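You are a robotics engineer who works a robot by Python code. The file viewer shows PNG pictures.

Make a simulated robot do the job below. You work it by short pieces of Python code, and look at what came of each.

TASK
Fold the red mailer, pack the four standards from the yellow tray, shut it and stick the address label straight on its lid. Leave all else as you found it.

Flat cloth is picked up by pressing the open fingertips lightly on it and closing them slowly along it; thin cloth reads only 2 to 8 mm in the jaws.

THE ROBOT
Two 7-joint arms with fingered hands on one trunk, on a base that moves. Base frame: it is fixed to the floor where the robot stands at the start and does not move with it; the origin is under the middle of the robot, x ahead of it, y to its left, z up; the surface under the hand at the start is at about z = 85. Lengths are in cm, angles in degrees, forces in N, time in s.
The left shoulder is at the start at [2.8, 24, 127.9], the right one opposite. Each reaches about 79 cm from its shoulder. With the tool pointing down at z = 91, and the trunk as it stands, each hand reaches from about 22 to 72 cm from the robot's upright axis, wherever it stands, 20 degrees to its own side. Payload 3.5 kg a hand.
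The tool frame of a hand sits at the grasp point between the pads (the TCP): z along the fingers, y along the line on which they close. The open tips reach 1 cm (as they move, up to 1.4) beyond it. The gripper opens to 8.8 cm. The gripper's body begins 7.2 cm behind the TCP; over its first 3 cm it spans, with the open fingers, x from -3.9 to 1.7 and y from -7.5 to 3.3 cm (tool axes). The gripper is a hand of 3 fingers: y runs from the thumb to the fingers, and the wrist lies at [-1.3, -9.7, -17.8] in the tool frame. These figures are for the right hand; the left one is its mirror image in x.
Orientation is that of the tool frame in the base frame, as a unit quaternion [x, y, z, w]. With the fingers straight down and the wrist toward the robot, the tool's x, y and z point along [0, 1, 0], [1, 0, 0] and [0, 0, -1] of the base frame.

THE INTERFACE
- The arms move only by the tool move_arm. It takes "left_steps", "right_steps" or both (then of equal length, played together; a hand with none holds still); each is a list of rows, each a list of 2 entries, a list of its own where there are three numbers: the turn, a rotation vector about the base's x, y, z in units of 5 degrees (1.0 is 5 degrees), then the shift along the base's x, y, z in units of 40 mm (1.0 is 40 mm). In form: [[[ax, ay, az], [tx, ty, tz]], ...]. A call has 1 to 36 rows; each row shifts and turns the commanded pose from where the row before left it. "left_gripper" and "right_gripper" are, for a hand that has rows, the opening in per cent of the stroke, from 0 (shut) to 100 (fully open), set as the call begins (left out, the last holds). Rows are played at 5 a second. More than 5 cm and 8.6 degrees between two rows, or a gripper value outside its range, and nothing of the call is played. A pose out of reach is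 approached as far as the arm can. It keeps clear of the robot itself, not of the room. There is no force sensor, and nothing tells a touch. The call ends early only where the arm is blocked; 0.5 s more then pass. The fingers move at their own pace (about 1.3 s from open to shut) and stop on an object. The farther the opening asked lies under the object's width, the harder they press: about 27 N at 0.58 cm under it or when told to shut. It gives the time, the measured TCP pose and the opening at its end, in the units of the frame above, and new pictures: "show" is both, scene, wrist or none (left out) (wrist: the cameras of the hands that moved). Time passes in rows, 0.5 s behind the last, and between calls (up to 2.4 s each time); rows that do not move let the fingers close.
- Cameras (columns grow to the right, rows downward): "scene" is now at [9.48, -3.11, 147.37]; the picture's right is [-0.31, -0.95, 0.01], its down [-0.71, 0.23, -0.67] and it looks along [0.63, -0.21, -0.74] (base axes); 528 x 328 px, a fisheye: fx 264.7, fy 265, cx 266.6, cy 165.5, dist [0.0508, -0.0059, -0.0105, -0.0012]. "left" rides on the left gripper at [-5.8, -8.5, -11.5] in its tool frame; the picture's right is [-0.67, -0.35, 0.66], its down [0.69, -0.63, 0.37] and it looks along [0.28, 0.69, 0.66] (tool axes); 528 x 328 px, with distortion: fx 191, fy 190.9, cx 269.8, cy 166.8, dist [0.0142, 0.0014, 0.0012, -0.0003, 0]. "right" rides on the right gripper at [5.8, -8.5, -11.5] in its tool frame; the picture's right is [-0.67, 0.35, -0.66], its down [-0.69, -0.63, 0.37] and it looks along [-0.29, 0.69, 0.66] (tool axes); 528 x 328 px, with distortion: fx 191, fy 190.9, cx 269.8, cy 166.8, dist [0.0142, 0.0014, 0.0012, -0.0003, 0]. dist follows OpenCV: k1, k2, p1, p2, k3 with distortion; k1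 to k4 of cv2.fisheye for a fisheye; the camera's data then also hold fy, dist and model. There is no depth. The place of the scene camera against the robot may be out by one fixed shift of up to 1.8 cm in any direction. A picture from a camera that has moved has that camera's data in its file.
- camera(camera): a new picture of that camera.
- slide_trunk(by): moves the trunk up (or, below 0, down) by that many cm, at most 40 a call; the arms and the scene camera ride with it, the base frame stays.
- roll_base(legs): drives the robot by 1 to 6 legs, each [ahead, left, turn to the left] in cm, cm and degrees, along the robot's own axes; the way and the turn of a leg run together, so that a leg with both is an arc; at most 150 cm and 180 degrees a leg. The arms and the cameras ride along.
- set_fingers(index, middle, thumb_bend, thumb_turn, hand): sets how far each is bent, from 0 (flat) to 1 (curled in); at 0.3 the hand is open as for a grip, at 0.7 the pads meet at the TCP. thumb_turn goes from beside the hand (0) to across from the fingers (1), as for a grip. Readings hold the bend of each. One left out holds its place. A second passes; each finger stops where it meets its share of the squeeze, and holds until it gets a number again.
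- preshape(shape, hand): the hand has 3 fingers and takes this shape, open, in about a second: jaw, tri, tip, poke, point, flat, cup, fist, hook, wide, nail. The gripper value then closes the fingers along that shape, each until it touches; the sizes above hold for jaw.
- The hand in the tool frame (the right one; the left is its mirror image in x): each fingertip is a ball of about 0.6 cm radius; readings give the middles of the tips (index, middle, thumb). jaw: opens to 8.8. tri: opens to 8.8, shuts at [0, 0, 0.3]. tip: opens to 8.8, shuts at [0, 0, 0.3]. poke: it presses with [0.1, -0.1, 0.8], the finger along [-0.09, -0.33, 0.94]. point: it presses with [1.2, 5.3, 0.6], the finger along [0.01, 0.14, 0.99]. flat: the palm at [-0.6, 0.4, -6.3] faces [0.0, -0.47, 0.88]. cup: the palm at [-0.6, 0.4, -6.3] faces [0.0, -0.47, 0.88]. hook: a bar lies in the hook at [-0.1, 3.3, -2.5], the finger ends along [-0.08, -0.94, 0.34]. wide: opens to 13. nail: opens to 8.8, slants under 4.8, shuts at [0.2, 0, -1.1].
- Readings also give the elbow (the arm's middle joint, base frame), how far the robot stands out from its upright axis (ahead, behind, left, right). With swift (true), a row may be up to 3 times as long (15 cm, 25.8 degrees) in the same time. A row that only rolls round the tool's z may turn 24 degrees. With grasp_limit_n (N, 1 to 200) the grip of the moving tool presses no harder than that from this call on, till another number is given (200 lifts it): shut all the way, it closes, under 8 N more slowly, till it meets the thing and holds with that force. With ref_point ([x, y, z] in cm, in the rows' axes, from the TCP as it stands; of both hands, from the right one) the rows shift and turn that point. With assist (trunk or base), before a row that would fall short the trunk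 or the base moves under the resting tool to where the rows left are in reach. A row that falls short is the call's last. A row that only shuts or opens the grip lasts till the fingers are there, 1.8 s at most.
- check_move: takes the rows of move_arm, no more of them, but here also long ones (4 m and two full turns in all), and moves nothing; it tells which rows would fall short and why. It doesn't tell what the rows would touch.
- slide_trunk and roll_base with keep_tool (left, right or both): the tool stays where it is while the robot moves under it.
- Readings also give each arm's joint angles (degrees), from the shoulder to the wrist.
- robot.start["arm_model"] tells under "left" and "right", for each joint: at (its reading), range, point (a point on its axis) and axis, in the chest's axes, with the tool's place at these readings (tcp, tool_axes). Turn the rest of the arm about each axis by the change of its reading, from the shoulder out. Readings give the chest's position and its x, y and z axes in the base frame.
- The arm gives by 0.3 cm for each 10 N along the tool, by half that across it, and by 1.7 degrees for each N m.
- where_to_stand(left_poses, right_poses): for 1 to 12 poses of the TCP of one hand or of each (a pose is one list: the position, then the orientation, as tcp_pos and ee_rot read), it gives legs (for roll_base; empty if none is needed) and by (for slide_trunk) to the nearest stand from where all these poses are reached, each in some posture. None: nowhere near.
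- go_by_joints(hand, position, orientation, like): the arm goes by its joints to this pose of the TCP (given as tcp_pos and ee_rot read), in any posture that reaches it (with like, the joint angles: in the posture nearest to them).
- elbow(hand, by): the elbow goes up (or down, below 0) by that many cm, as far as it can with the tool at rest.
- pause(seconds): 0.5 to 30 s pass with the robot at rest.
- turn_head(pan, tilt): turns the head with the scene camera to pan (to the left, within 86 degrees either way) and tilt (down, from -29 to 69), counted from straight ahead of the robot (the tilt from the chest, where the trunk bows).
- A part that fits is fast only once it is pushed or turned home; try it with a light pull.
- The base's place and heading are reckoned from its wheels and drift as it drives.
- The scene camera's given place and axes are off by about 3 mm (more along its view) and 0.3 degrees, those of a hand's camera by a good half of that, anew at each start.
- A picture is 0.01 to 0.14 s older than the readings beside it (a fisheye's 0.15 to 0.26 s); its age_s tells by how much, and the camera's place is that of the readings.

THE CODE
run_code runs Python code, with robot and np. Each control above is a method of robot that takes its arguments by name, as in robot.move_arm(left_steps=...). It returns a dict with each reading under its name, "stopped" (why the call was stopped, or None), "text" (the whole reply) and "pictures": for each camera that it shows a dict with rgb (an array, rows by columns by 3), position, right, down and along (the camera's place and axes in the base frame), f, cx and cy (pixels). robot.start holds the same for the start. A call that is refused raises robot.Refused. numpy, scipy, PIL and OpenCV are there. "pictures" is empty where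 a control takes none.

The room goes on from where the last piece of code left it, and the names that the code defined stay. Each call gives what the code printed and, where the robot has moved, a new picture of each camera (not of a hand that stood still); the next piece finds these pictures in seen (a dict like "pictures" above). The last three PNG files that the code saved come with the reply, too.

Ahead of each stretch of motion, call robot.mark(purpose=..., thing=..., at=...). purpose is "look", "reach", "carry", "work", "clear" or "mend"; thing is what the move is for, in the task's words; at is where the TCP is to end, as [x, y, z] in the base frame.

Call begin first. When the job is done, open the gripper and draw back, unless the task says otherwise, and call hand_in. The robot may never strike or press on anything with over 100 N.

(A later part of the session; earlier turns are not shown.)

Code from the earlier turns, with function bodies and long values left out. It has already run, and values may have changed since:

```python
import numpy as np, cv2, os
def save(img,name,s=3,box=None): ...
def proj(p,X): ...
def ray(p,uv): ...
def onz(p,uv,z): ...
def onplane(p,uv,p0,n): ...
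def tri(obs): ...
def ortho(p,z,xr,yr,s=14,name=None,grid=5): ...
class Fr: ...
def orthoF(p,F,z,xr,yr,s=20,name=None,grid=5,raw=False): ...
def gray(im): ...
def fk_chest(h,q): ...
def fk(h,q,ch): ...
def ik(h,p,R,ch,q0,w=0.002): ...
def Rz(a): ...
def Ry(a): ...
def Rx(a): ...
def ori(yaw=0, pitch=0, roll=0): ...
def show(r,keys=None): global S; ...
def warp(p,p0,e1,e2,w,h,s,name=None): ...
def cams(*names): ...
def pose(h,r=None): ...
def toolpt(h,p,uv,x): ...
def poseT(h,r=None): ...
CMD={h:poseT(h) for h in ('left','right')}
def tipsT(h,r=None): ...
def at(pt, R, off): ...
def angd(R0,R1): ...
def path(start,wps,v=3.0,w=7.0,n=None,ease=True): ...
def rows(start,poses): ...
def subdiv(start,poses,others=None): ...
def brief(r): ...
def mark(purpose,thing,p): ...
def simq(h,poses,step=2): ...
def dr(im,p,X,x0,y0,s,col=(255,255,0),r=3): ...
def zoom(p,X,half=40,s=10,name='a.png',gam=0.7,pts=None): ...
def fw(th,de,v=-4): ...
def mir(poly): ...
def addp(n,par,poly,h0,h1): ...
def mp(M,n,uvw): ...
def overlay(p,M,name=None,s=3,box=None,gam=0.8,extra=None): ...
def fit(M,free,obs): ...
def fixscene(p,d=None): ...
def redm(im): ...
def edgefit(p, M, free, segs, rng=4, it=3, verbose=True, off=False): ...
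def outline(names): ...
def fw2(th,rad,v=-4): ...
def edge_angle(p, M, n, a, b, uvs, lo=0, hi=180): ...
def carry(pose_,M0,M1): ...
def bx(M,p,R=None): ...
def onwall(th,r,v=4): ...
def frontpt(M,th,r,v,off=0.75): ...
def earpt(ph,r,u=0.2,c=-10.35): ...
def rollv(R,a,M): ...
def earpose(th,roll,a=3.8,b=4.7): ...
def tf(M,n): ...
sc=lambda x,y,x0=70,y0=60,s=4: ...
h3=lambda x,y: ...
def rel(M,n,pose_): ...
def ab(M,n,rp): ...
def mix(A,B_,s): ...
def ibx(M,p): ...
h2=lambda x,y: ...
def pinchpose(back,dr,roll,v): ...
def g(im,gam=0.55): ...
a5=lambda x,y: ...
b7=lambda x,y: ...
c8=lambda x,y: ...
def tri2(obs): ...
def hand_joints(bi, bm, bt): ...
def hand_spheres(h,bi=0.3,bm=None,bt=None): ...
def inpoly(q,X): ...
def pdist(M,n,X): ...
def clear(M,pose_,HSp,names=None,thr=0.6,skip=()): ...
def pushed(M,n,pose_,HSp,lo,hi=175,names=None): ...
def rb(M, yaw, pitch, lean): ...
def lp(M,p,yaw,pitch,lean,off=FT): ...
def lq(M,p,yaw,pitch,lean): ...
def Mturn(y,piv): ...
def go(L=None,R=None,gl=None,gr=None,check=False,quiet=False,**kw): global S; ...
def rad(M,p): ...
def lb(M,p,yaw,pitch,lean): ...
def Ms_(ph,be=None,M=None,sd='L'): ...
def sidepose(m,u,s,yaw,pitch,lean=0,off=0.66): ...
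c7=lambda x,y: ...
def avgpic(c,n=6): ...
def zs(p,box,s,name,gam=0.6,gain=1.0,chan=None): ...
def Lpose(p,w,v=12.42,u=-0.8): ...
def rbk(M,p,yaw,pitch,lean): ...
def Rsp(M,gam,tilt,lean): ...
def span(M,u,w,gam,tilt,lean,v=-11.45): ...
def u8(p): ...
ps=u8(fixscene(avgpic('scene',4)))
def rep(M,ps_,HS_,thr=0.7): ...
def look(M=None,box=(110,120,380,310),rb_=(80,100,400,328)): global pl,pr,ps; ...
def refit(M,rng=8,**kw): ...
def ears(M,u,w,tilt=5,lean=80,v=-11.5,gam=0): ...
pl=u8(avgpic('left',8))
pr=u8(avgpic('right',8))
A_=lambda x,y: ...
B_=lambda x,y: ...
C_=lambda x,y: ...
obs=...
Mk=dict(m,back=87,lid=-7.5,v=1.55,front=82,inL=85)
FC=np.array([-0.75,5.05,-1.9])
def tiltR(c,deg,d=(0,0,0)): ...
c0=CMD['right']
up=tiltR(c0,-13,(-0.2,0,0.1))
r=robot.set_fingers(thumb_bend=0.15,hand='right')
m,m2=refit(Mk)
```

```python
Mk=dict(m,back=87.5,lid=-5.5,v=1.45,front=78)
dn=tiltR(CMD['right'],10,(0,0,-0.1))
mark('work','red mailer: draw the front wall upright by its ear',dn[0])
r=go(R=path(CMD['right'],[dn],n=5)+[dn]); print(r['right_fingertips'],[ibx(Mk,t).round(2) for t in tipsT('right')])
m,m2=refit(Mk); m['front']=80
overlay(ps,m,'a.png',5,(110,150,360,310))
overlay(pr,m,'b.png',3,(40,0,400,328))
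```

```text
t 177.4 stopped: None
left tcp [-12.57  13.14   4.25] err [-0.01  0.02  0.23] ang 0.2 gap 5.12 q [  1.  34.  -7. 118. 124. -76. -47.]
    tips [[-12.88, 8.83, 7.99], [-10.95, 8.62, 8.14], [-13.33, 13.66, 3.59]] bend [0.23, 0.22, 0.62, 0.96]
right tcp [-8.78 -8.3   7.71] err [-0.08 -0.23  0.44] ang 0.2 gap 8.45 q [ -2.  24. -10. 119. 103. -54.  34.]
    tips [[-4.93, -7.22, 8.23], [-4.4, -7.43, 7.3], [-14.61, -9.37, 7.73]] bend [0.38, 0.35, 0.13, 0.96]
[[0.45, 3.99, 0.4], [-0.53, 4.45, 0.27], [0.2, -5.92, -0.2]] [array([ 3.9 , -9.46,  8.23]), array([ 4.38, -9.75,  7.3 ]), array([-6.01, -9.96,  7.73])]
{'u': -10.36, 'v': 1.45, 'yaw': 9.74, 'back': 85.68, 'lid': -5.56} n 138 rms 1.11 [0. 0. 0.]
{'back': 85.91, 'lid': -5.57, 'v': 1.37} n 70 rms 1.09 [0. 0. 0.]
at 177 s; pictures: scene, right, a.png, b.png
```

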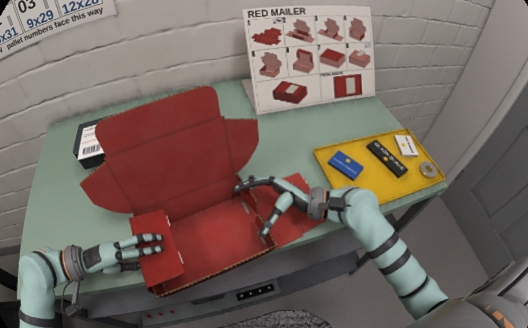

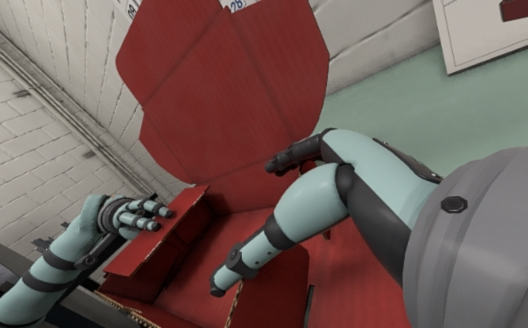

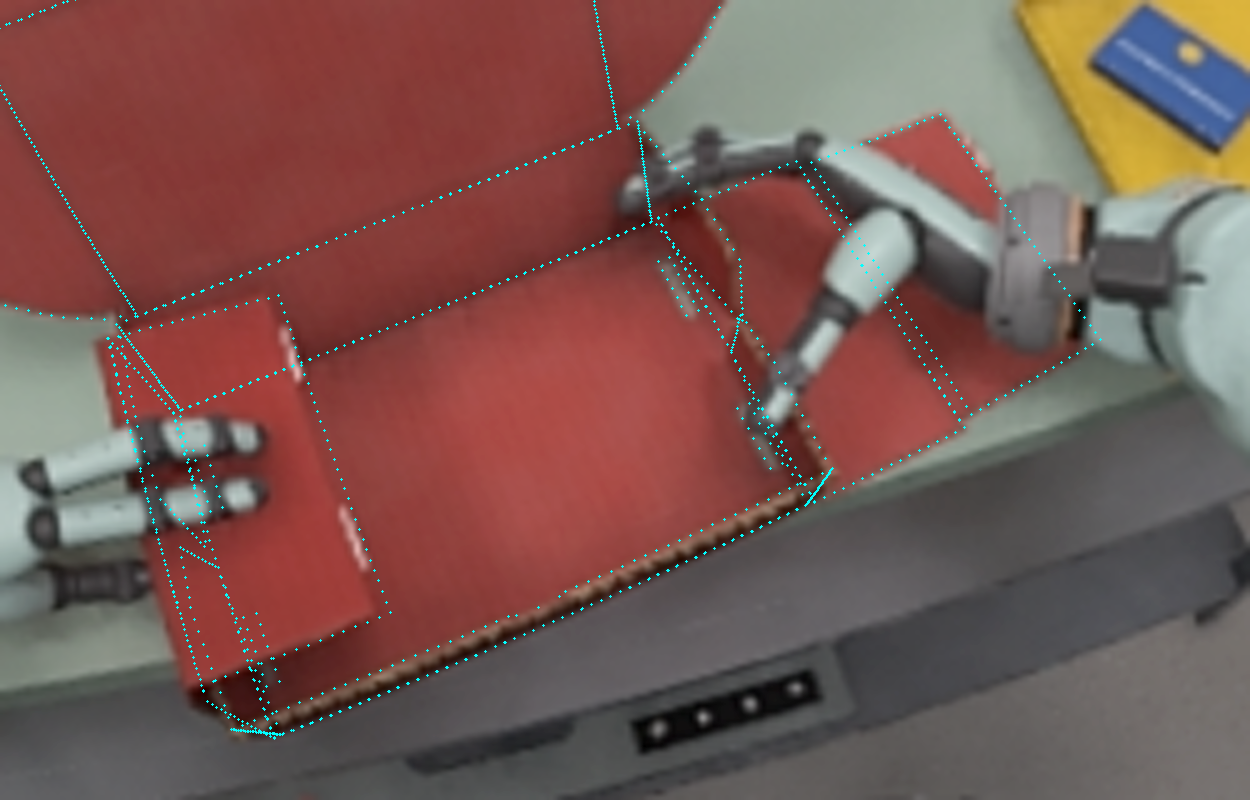

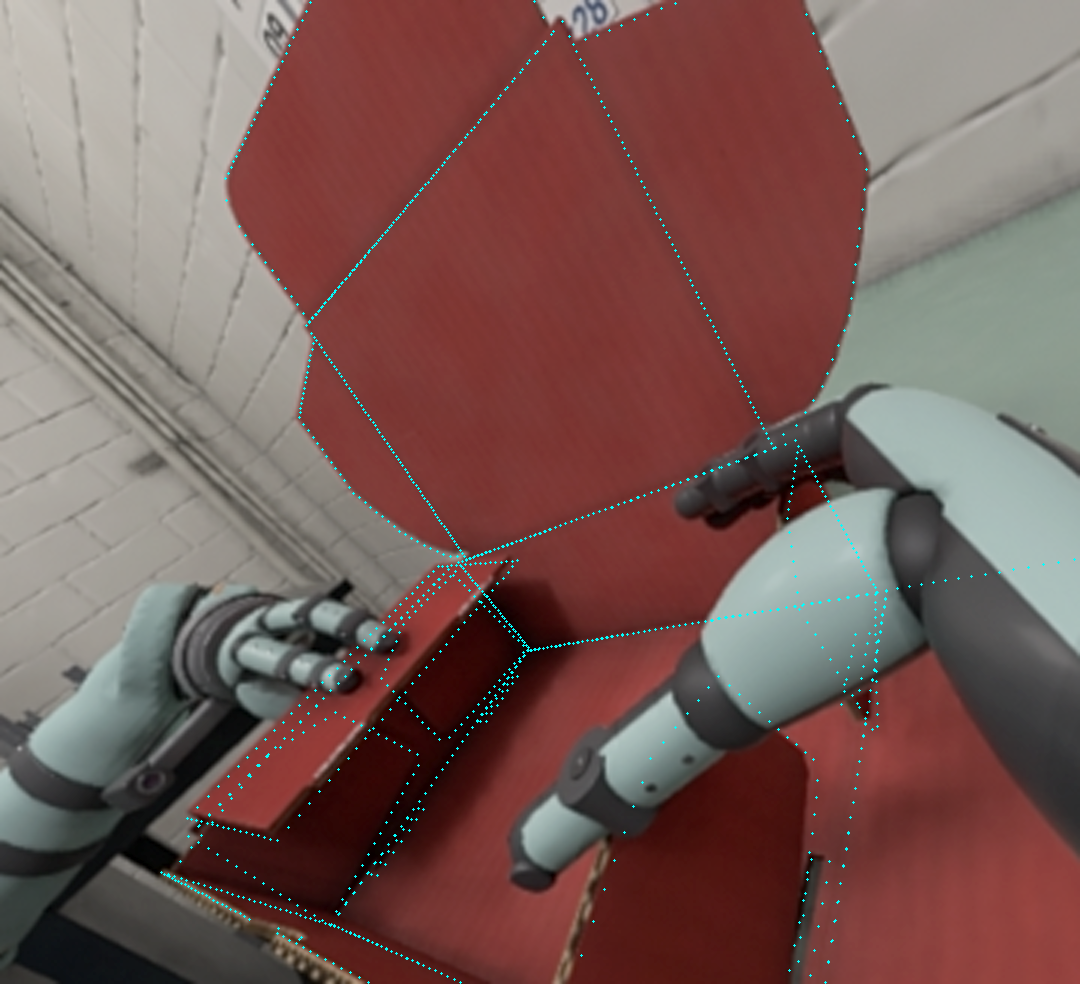

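```python
Mk=dict(m,back=86,lid=-5.5,front=79)
dn=tiltR(CMD['right'],0,(0,0,-0.15))
mark('work','red mailer: draw both walls upright by the right ears',dn[0])
r=go(R=[dn],quiet=True,grasp_limit_n=12)
r=robot.set_fingers(thumb_bend=0.33,middle=0.41,hand='right'); S=r; brief(r); print(r['right_fingertips'],[ibx(Mk,t).round(2) for t in tipsT('right')])
r=robot.pause(seconds=0.8); S=r; print(r['right_bend'],r['right_fingertips'],[ibx(Mk,t).round(2) for t in tipsT('right')])
m,m2=refit(Mk,back=89); m['front']=88
overlay(ps,m,'a.png',5,(110,150,360,310))
overlay(pr,m,'b.png',3,(40,0,400,328))
overlay(pl,m,'c.png',4,(150,40,420,300))
```

```text
t 179.1 stopped: None
left tcp [-12.57  13.18   4.27] err [-0.01  0.07  0.25] ang 0.1 gap 5.43 q [  1.  34.  -7. 118. 124. -76. -47.]
    tips [[-13.08, 8.58, 8.77], [-10.92, 8.62, 8.28], [-13.37, 13.83, 4.27]] bend [0.18, 0.22, 0.58, 0.97]
right tcp [-8.8  -8.18  7.59] err [-0.09 -0.1   0.47] ang 0.6 gap 7.63 q [ -2.  24. -10. 118. 104. -54.  33.]
    tips [[-4.95, -7.09, 8.15], [-4.13, -7.25, 7.29], [-13.85, -8.9, 7.57]] bend [0.38, 0.33, 0.35, 0.97]
[[0.45, 3.99, 0.4], [-0.48, 4.74, 0.27], [0.22, -5.1, 0.04]] [array([ 3.88, -9.33,  8.15]), array([ 4.67, -9.63,  7.29]), array([-5.19, -9.61,  7.57])]
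[0.38, 0.32, 0.35, 0.97] [[0.45, 3.99, 0.4], [-0.48, 4.74, 0.27], [0.22, -5.1, 0.04]] [array([ 3.89, -9.36,  8.14]), array([ 4.67, -9.66,  7.28]), array([-5.19, -9.64,  7.56])]
{'u': -10.35, 'v': 1.44, 'yaw': 9.7, 'back': 85.9, 'lid': -5.53} n 141 rms 1.07 [0. 0. 0.]
{'back': 85.16, 'lid': -4.25, 'v': 1.41} n 72 rms 1.18 [0. 0. 0.]
at 180 s; pictures: scene, right, a.png, b.png, c.png
```

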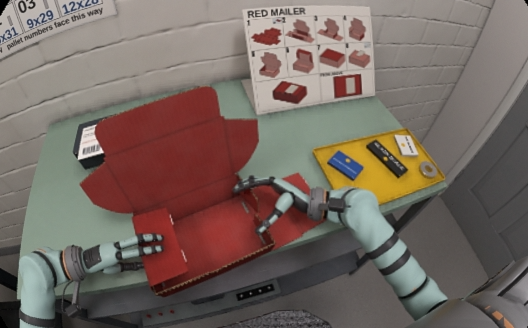

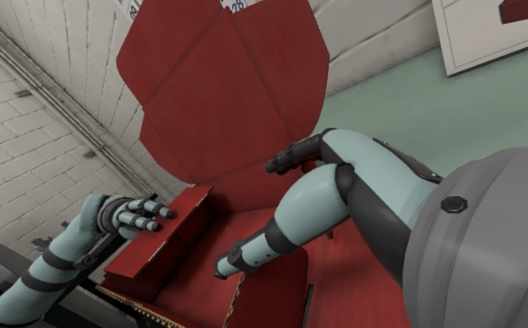

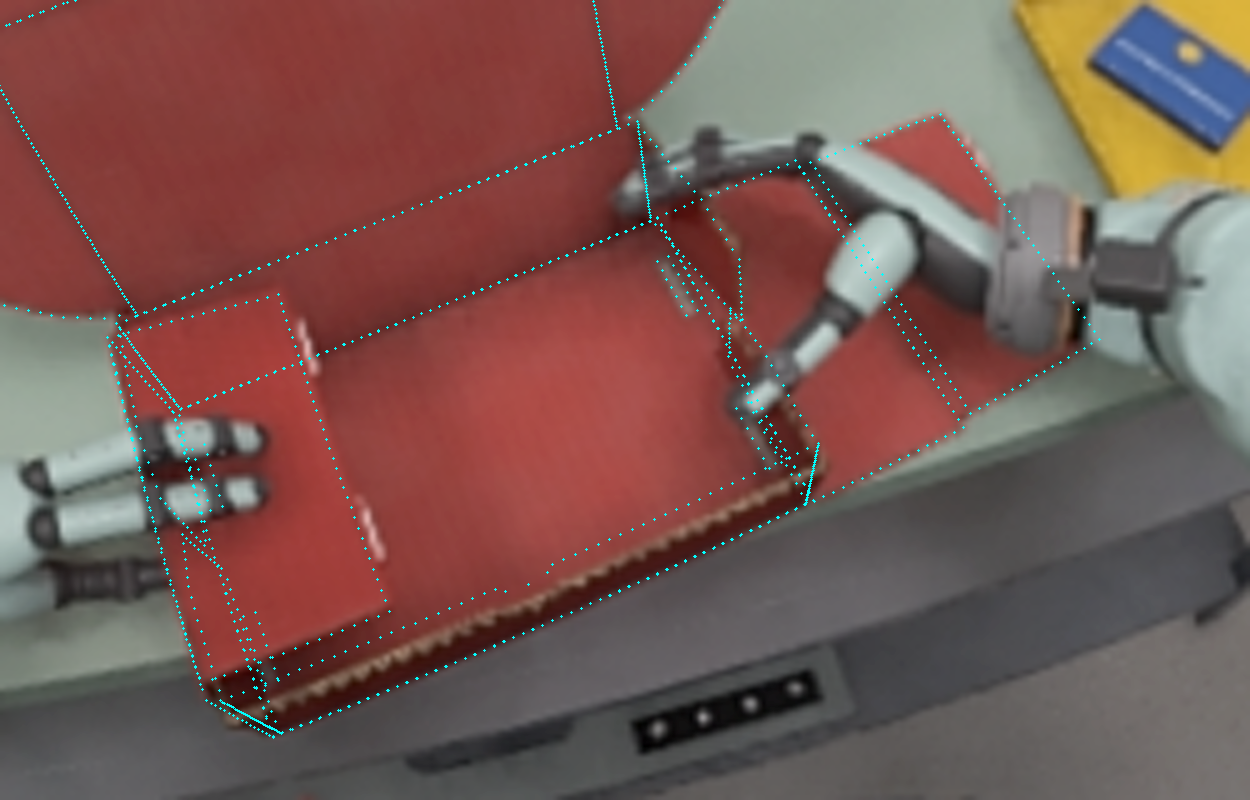

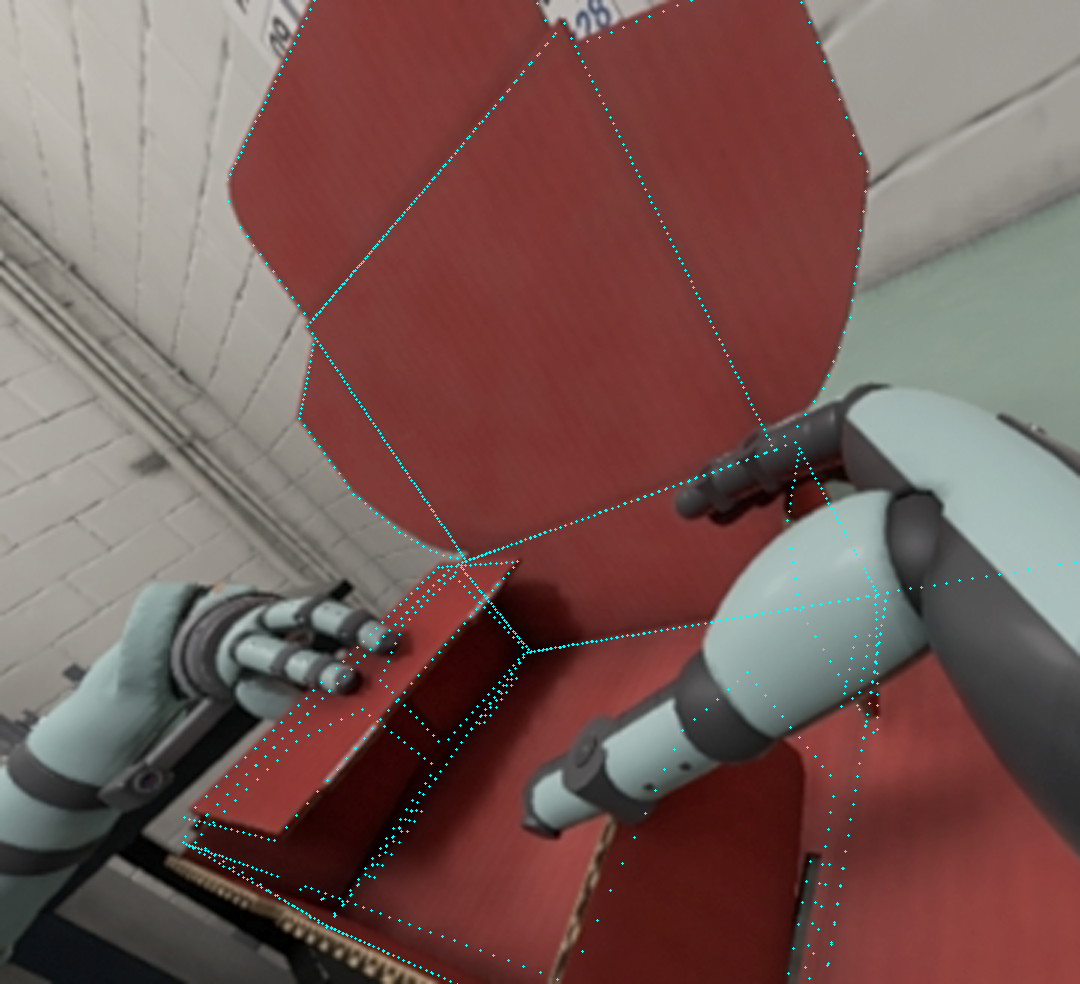

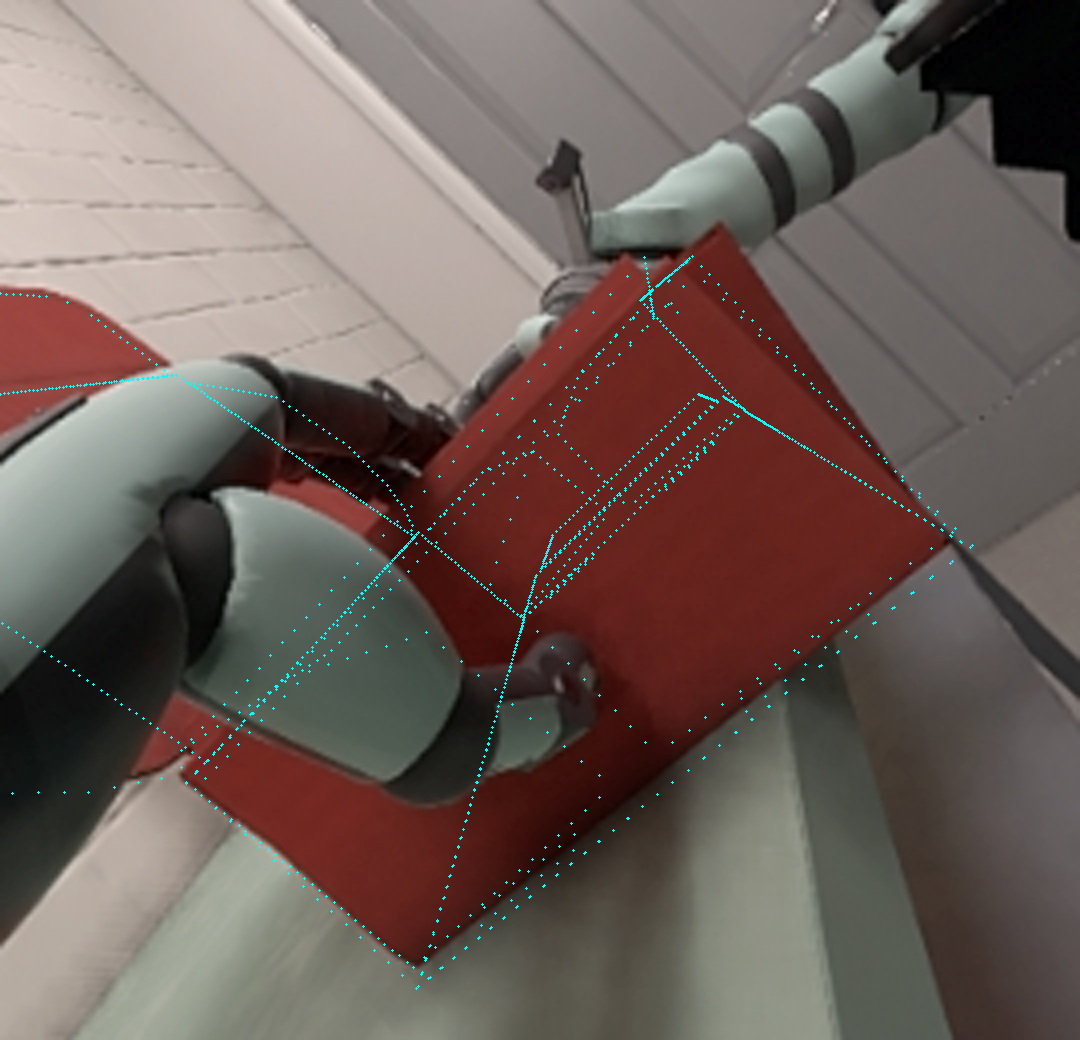

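```python
Mk=dict(m,back=86,lid=-5.5,front=84)
dn=tiltR(CMD['right'],0,(-0.5,0,-0.25))
mark('work','red mailer: draw both walls upright by the right ears',dn[0])
r=go(R=path(CMD['right'],[dn],n=3),quiet=True)
r=robot.set_fingers(thumb_bend=0.47,hand='right'); S=r; brief(r); print(r['right_fingertips'],[ibx(Mk,t).round(2) for t in tipsT('right')])
m,m2=refit(Mk,back=89); m['front']=88
overlay(ps,m,'a.png',5,(110,150,360,310))
overlay(pr,m,'b.png',3,(40,0,400,328))
overlay(pl,m,'c.png',4,(150,40,420,300))
```

```text
t 182.4 stopped: None
left tcp [-12.57  12.99   4.27] err [-0.01 -0.12  0.25] ang 0.1 gap 4.61 q [  1.  34.  -7. 118. 124. -76. -46.]
    tips [[-12.95, 8.88, 7.62], [-10.89, 8.47, 8.12], [-13.28, 13.7, 3.8]] bend [0.29, 0.22, 0.59, 0.97]
right tcp [-9.41 -8.23  7.37] err [-0.21 -0.07  0.5 ] ang 0.9 gap 4.8 q [ -3.  24. -10. 119. 104. -54.  32.]
    tips [[-5.57, -7.14, 7.95], [-4.65, -7.25, 7.1], [-11.73, -8.37, 7.44]] bend [0.38, 0.32, 0.54, 0.99]
[[0.45, 3.99, 0.4], [-0.47, 4.83, 0.3], [0.22, -2.31, 0.19]] [array([ 3.27, -9.27,  7.95]), array([ 4.15, -9.53,  7.1 ]), array([-3.01, -9.44,  7.44])]
{'u': -10.47, 'v': 1.37, 'yaw': 9.9, 'back': 88.69, 'lid': -4.48} n 142 rms 0.89 [0. 0. 0.]
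{'back': 87.76, 'lid': -3.05, 'v': 1.39} n 68 rms 0.74 [0. 0. 0.]
at 182 s; pictures: scene, right, left, a.png, b.png, c.png
```

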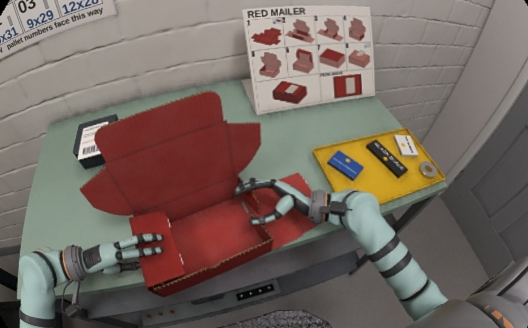

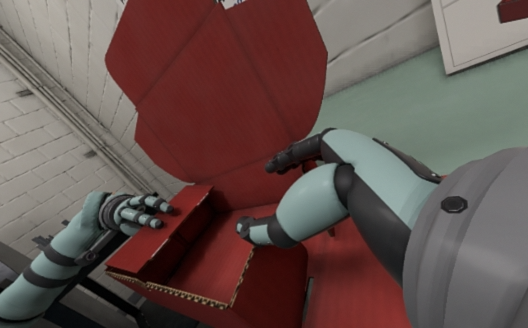

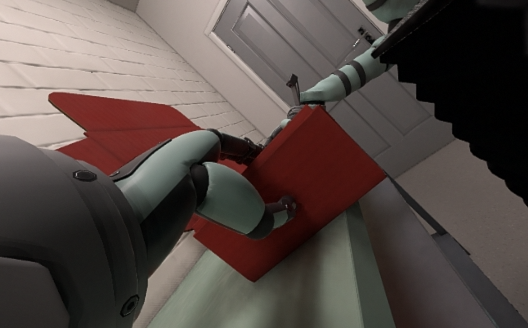

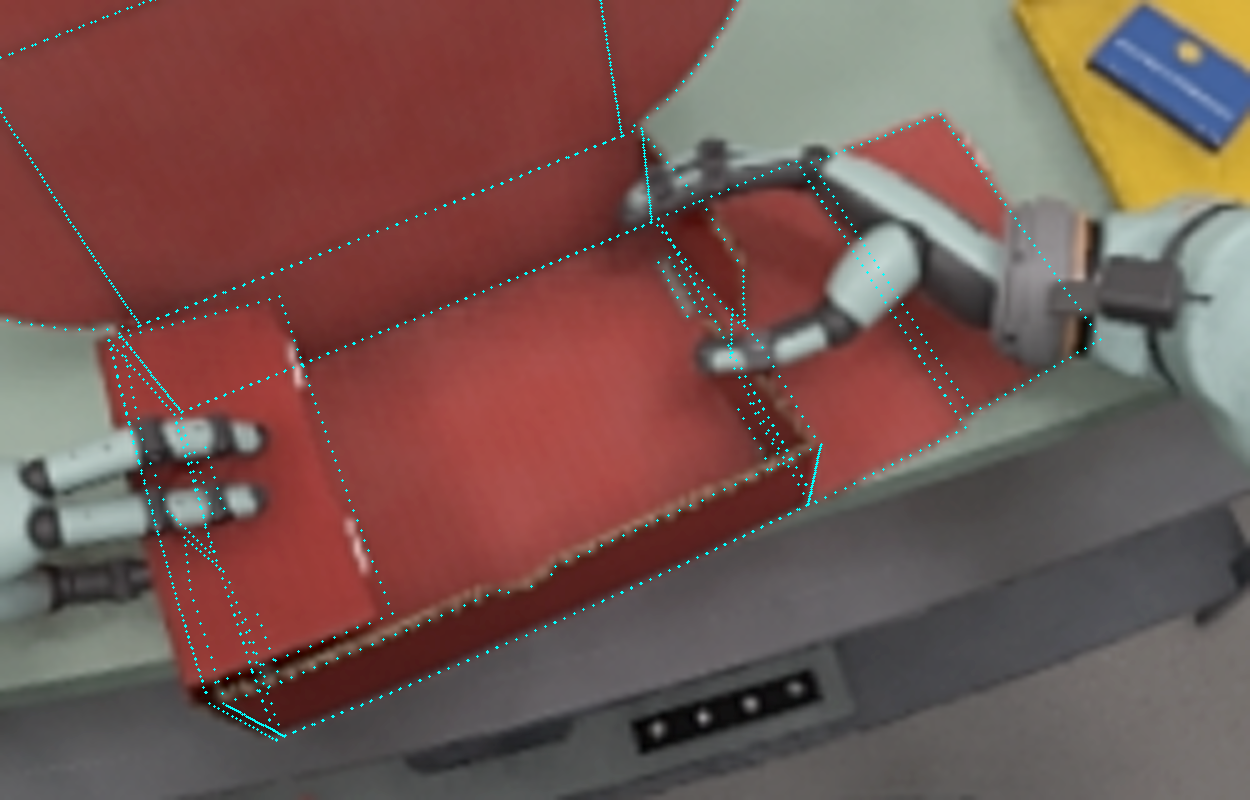

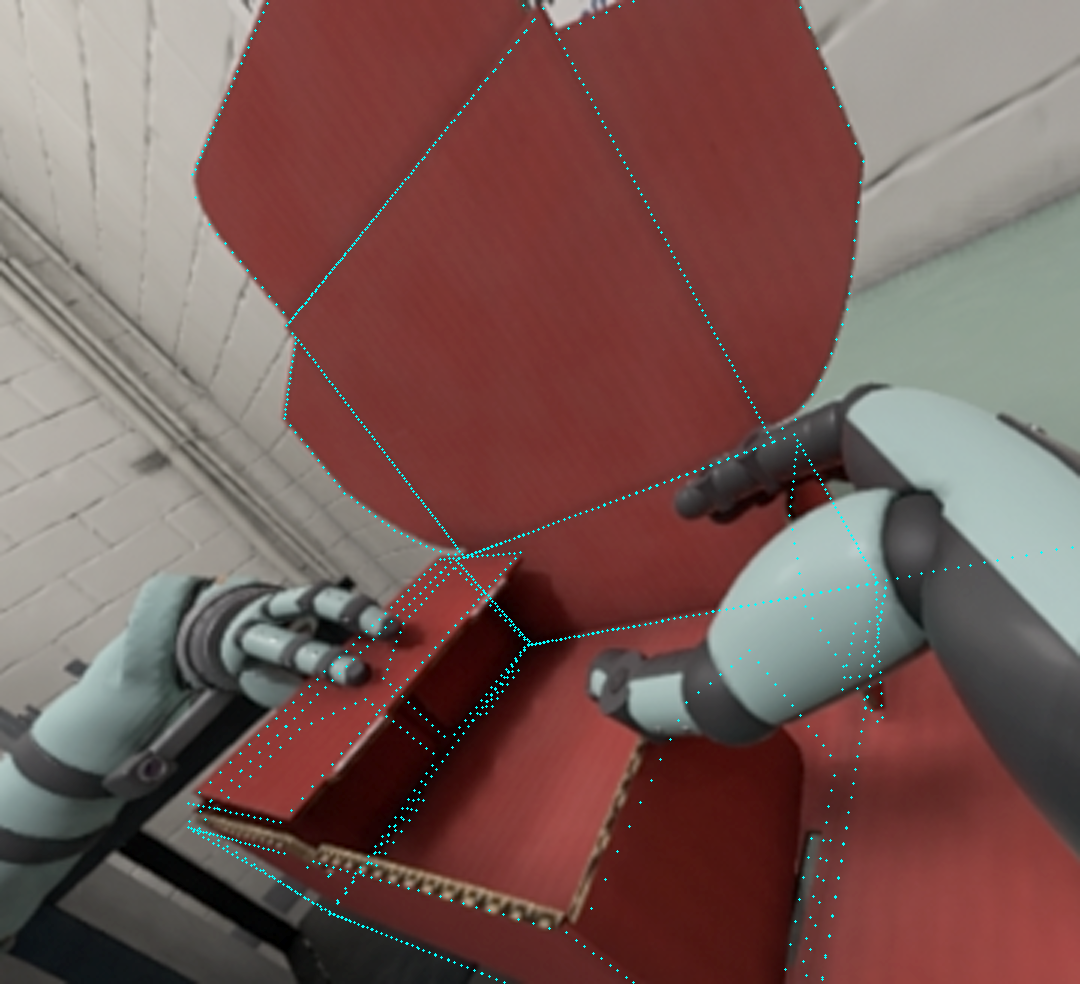

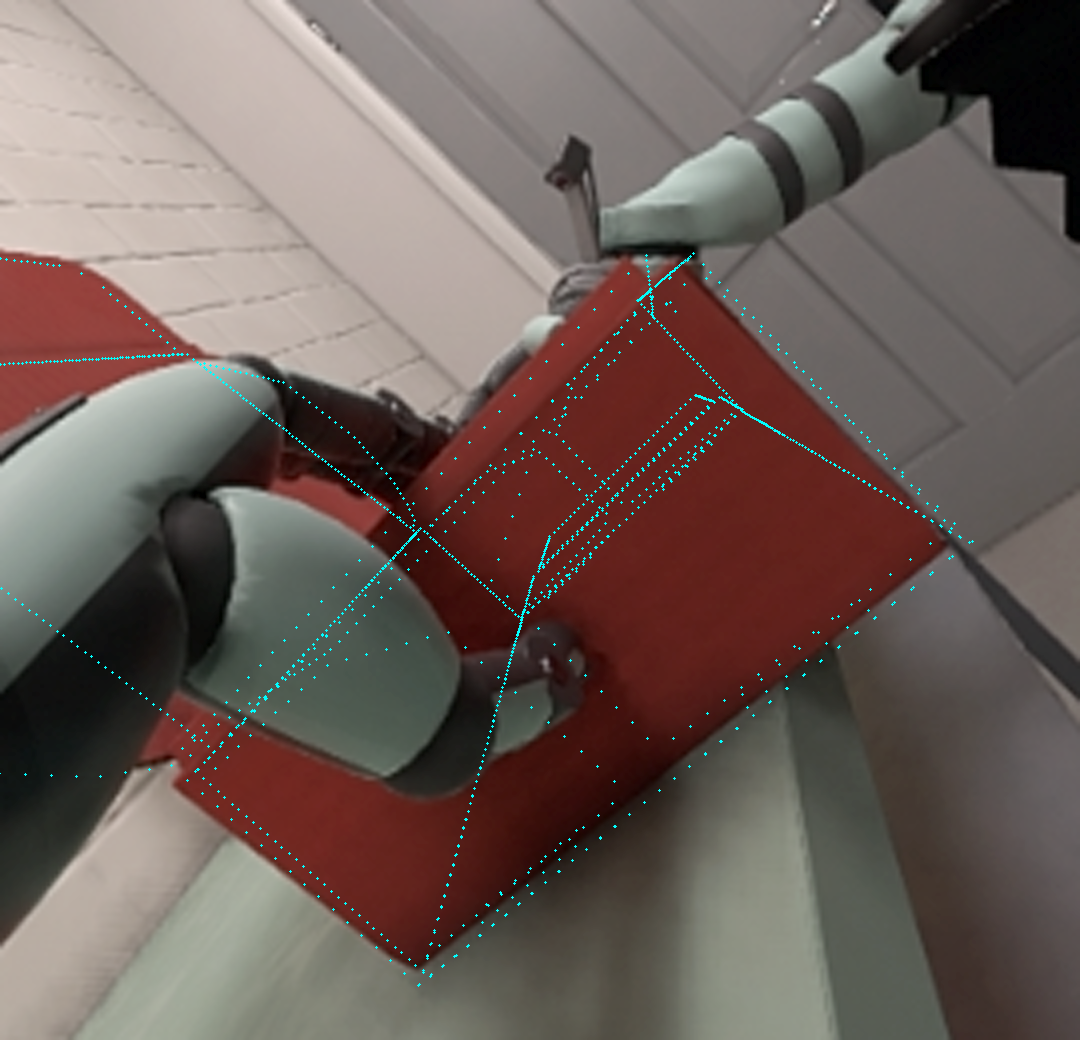

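```python
Mk=dict(m,back=88.3,lid=-3.8,front=89,v=1.36,sideL=86)
m,m2=refit(Mk)
overlay(ps,Mk,'a.png',5,(110,150,360,310))
TS2=np.array([0,-0.95,0.3])
def Lp2(M,p,w,v=12.4,u=-0.5): return at(bx(M,(u,v,w)),rb(M,-90,p,0),TS2)
W=[Lp2(Mk,33,3.3),Lp2(Mk,16,2.8),Lp2(Mk,0,2.5)]
PL=path(CMD['left'],W,n=7,ease=False)
for q in PL: print(ibx(Mk,q[0]).round(2),ibx(Mk,q[0]+q[1]@TS2).round(2))
print(clear(dict(Mk,sideL=90,spL=60,inL=120),PL[-1],hand_spheres('left',0.66),thr=0.8))
r=go(L=PL,check=True)
```

```text
{'u': -10.47, 'v': 1.37, 'yaw': 9.9, 'back': 88.67, 'lid': -4.46} n 142 rms 0.89 [0. 0. 0.]
{'back': 87.78, 'lid': -3.07, 'v': 1.38} n 68 rms 0.74 [0. 0. 0.]
[-0.45 11.81  4.07] [-0.44 12.41  3.28]
[-0.51 11.71  4.01] [-0.51 12.39  3.28]
[-0.51 11.64  3.73] [-0.51 12.39  3.08]
[-0.5  11.58  3.42] [-0.5  12.4   2.84]
[-0.5  11.53  3.19] [-0.5  12.4   2.71]
[-0.5  11.49  2.99] [-0.5  12.4   2.59]
[-0.5  11.45  2.8 ] [-0.5 12.4  2.5]
['efL/indexD 0.18', 'ebL/middleD 0.56', 'sideL/thumbD 0.19', 'inL/indexD 0.01']
left 7 rows; max step 0.4 cm 5.9 deg
every row is in reach
left fingertips at the last pose, as now bent (base frame): [[42.6, -21.4, 87.9], [44.4, -22.5, 87.9], [43.8, -15.4, 88.2]]
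at 182 s; pictures: scene, a.png
```

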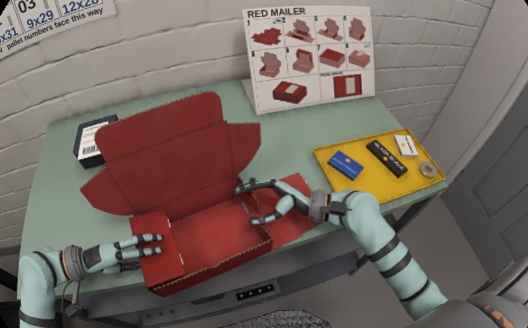

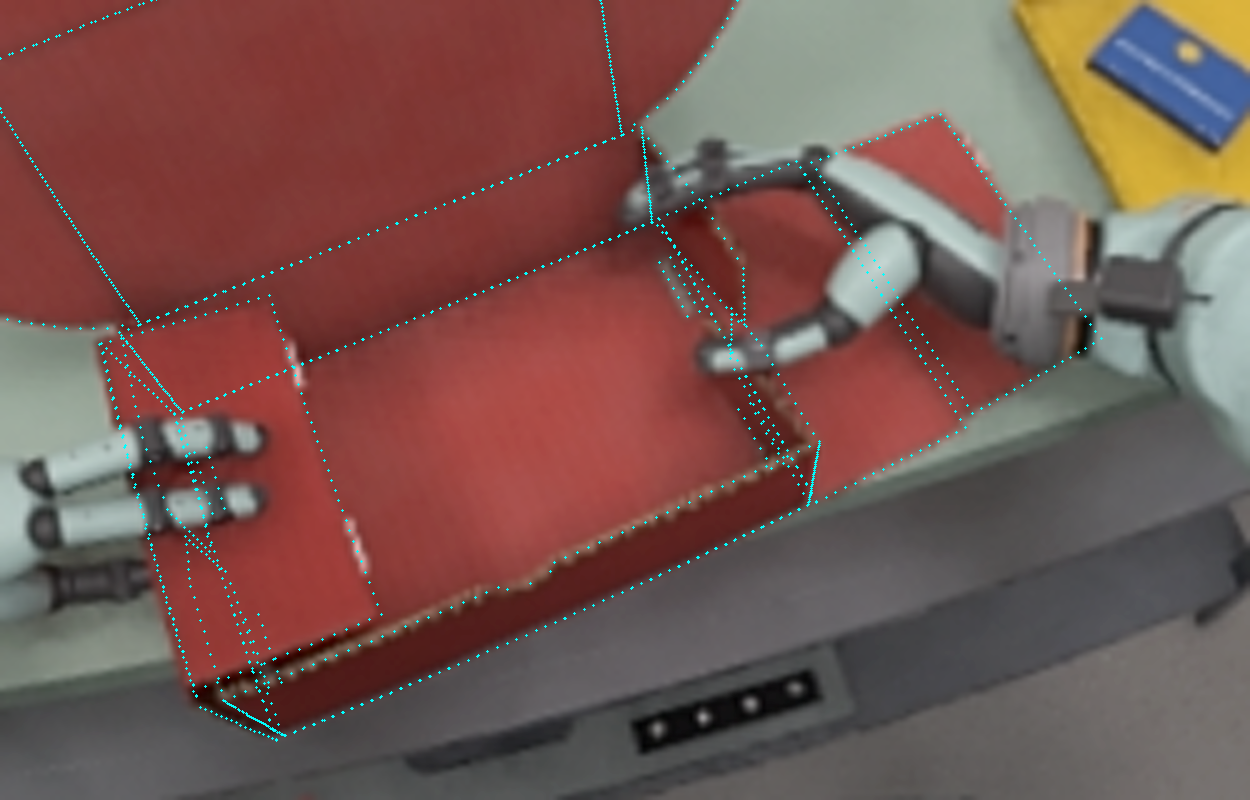

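```python
r=robot.set_fingers(thumb_bend=0.53,hand='right'); S=r; print(r['right_bend'],r['right_fingertips'],[ibx(Mk,t).round(2) for t in tipsT('right')])
ty=r['right_fingertips'][2][1]
if -3.0<ty<-1.8:
    mark('work','red mailer: roll the left inner wall in',PL[-1][0])
    r=go(L=PL+[PL[-1]]*2,gl=0); print(r['left_shape'],r['left_fingertips'])
m,m2=refit(Mk)
print([ibx(m,t).round(2) for t in tipsT('left')],[ibx(m,t).round(2) for t in tipsT('right')])
zs(ps,(110,150,360,310),5,'a.png',0.7)
zs(pr,(60,120,330,328),4,'b.png',0.5)
zs(pl,(150,40,450,320),3.5,'c.png',0.6)
```

```text
[0.38, 0.31, 0.52, 0.99] [[0.45, 3.99, 0.4], [-0.26, 4.85, 0.34], [0.25, -2.62, 0.19]] [array([ 3.47, -9.3 ,  7.87]), array([ 4.35, -9.49,  7.22]), array([-3.13, -9.43,  7.44])]
t 186.0 stopped: None
left tcp [-12.78  12.45   2.98] err [ 0.14 -0.11  0.18] ang 0.4 gap 4.64 q [ 25.  48. -30. 130.  94. -90.   6.]
    tips [[-12.69, 8.91, 2.44], [-11.24, 8.33, 2.63], [-12.99, 13.06, 2.89]] bend [0.42, 0.37, 0.66, 1.0]
right tcp [-9.33 -8.26  7.32] err [-0.13 -0.11  0.45] ang 0.3 gap 5.13 q [ -3.  24. -10. 119. 104. -54.  32.]
    tips [[-5.48, -7.18, 7.86], [-4.57, -7.22, 7.2], [-11.96, -8.45, 7.43]] bend [0.38, 0.31, 0.52, 0.99]
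jaw [[-0.5, 3.51, 0.53], [0.83, 4.32, 0.33], [-0.1, -0.64, 0.09]]
{'u': -10.48, 'v': 1.34, 'yaw': 9.94, 'back': 87.3, 'lid': -4.43} n 143 rms 0.87 [0. 0. 0.]
{'back': 87.82, 'lid': -4.93, 'v': 1.2} n 65 rms 0.56 [0. 0. 0.]
[array([-0.87,  7.83,  2.44]), array([0.46, 7.02, 2.63]), array([-0.45, 11.98,  2.89])] [array([ 3.46, -9.25,  7.86]), array([ 4.34, -9.45,  7.2 ]), array([-3.15, -9.38,  7.43])]
at 186 s; pictures: scene, left, a.png, b.png, c.png
```

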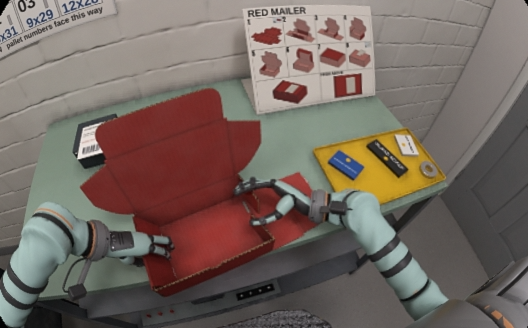

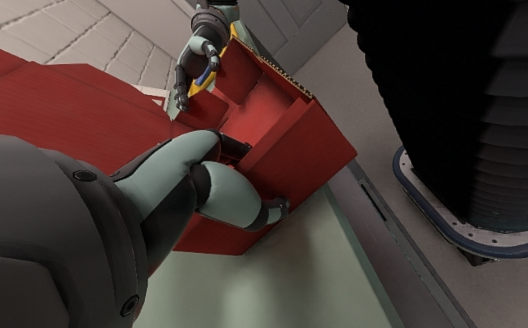

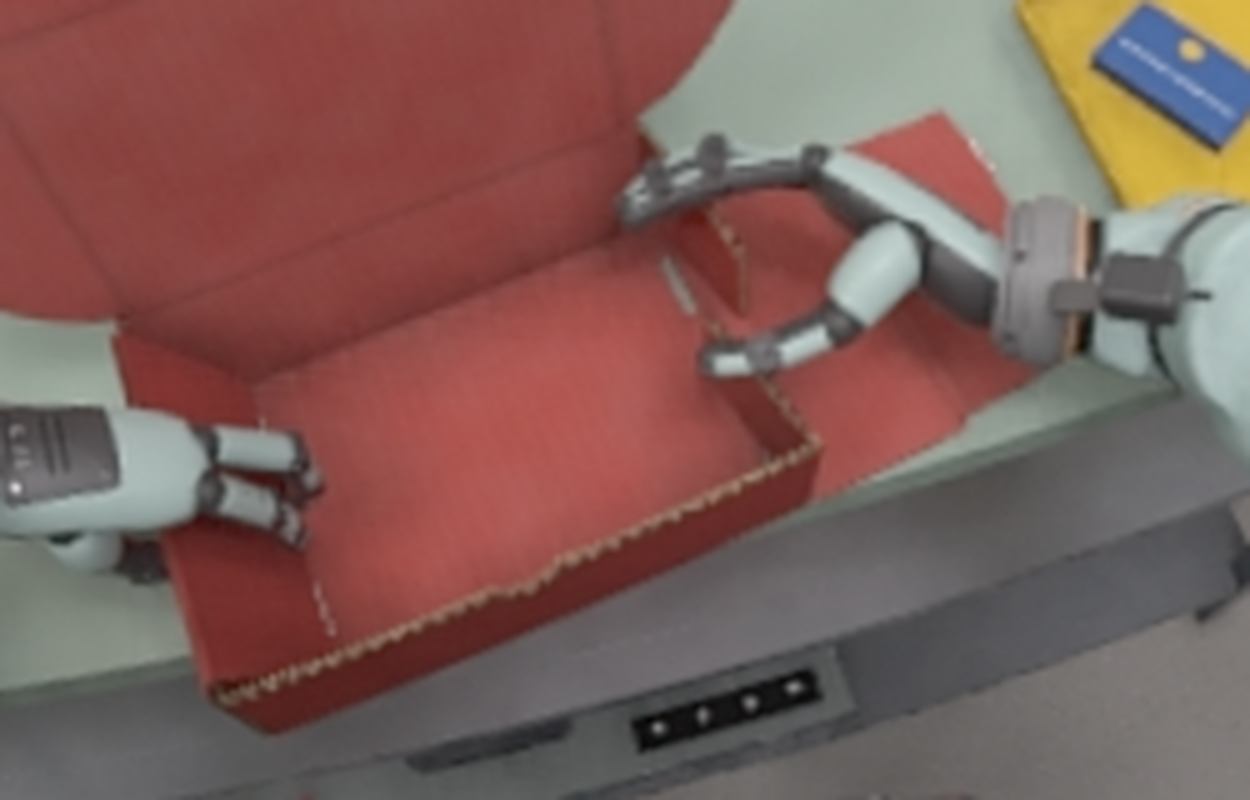

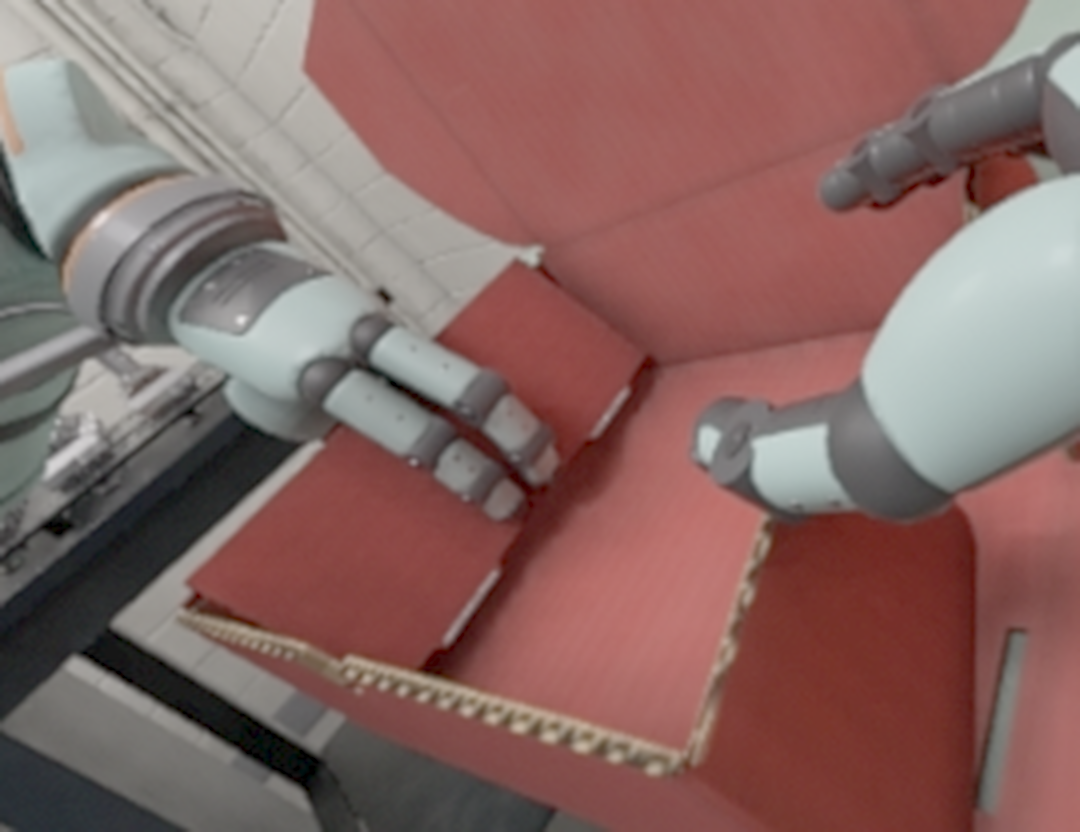

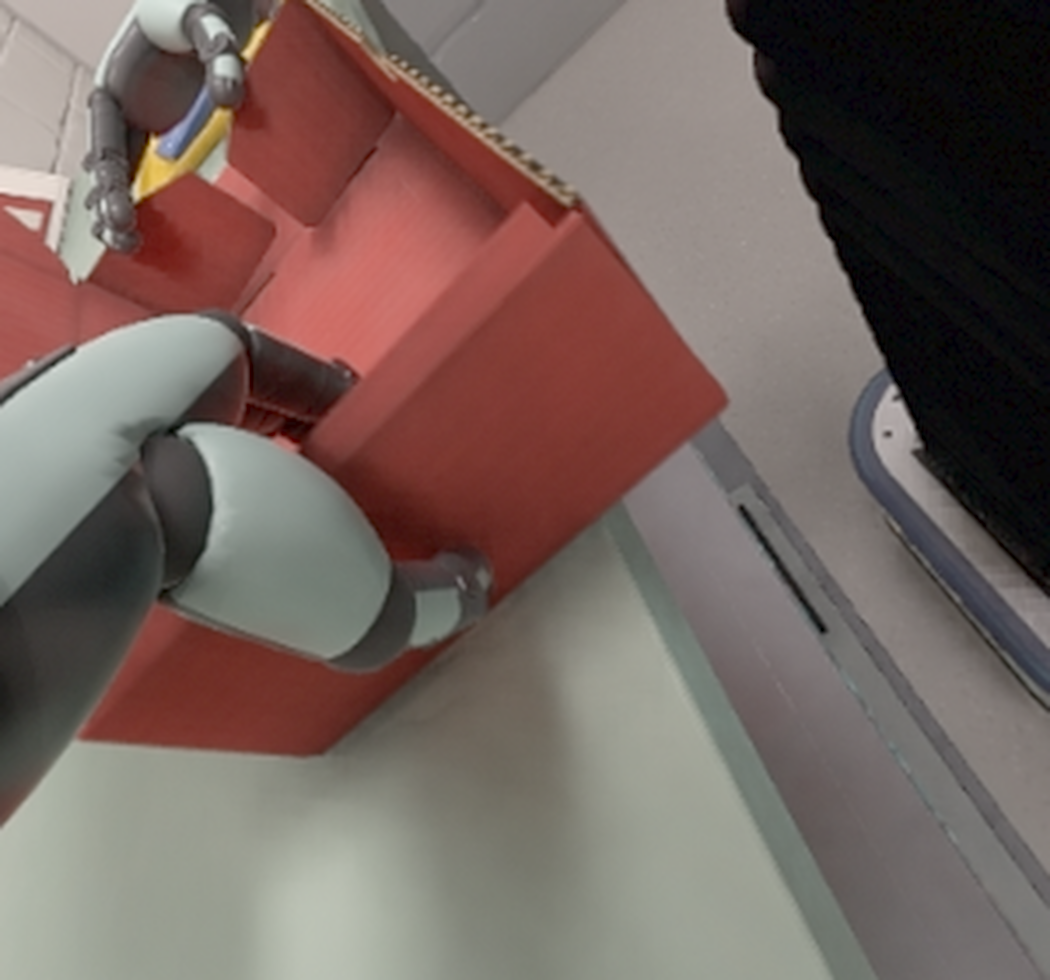

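```python
r=robot.pause(seconds=1.5); S=r; brief(r); print(r['left_fingertips'],r['left_bend'])
m,m2=refit(Mk)
print([ibx(m,t).round(2) for t in tipsT('left')],[ibx(m,t).round(2) for t in tipsT('right')])
zs(ps,(110,150,360,310),5,'a.png',0.7)
zs(pr,(60,120,330,328),4,'b.png',0.5)
zs(pl,(150,40,450,320),3.5,'c.png',0.6)
```

```text
t 189.3 stopped: None
left tcp [-12.79  12.48   3.  ] err [ 0.13 -0.08  0.2 ] ang 0.3 gap 1.22 q [ 25.  48. -30. 130.  94. -90.   6.]
    tips [[-12.81, 10.04, 2.68], [-11.51, 10.21, 2.82], [-12.71, 11.9, 2.87]] bend [0.54, 0.53, 0.32, 1.0]
right tcp [-9.3  -8.28  7.3 ] err [-0.1  -0.12  0.43] ang 0.4 gap 5.34 q [ -3.  24. -10. 119. 104. -54.  33.]
    tips [[-5.45, -7.21, 7.84], [-4.54, -7.24, 7.19], [-12.11, -8.4, 7.3]] bend [0.38, 0.31, 0.5, 0.99]
[[-0.43, 2.4, 0.32], [0.88, 2.45, 0.17], [-0.01, 0.58, 0.13]] [0.54, 0.53, 0.32, 1.0]
{'u': -10.21, 'v': 0.01, 'yaw': 9.53, 'back': 87.72, 'lid': -4.18} n 145 rms 1.48 [0. 0. 0.]
{'back': 88.94, 'lid': -5.34, 'v': 0.08} n 62 rms 0.63 [0. 0. 0.]
[array([-0.9 , 10.32,  2.68]), array([ 0.41, 10.28,  2.82]), array([-0.49, 12.14,  2.87])] [array([ 3.5 , -7.9 ,  7.84]), array([ 4.39, -8.09,  7.19]), array([-3.26, -7.98,  7.3 ])]
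at 189 s; pictures: scene, right, left, a.png, b.png, c.png
```

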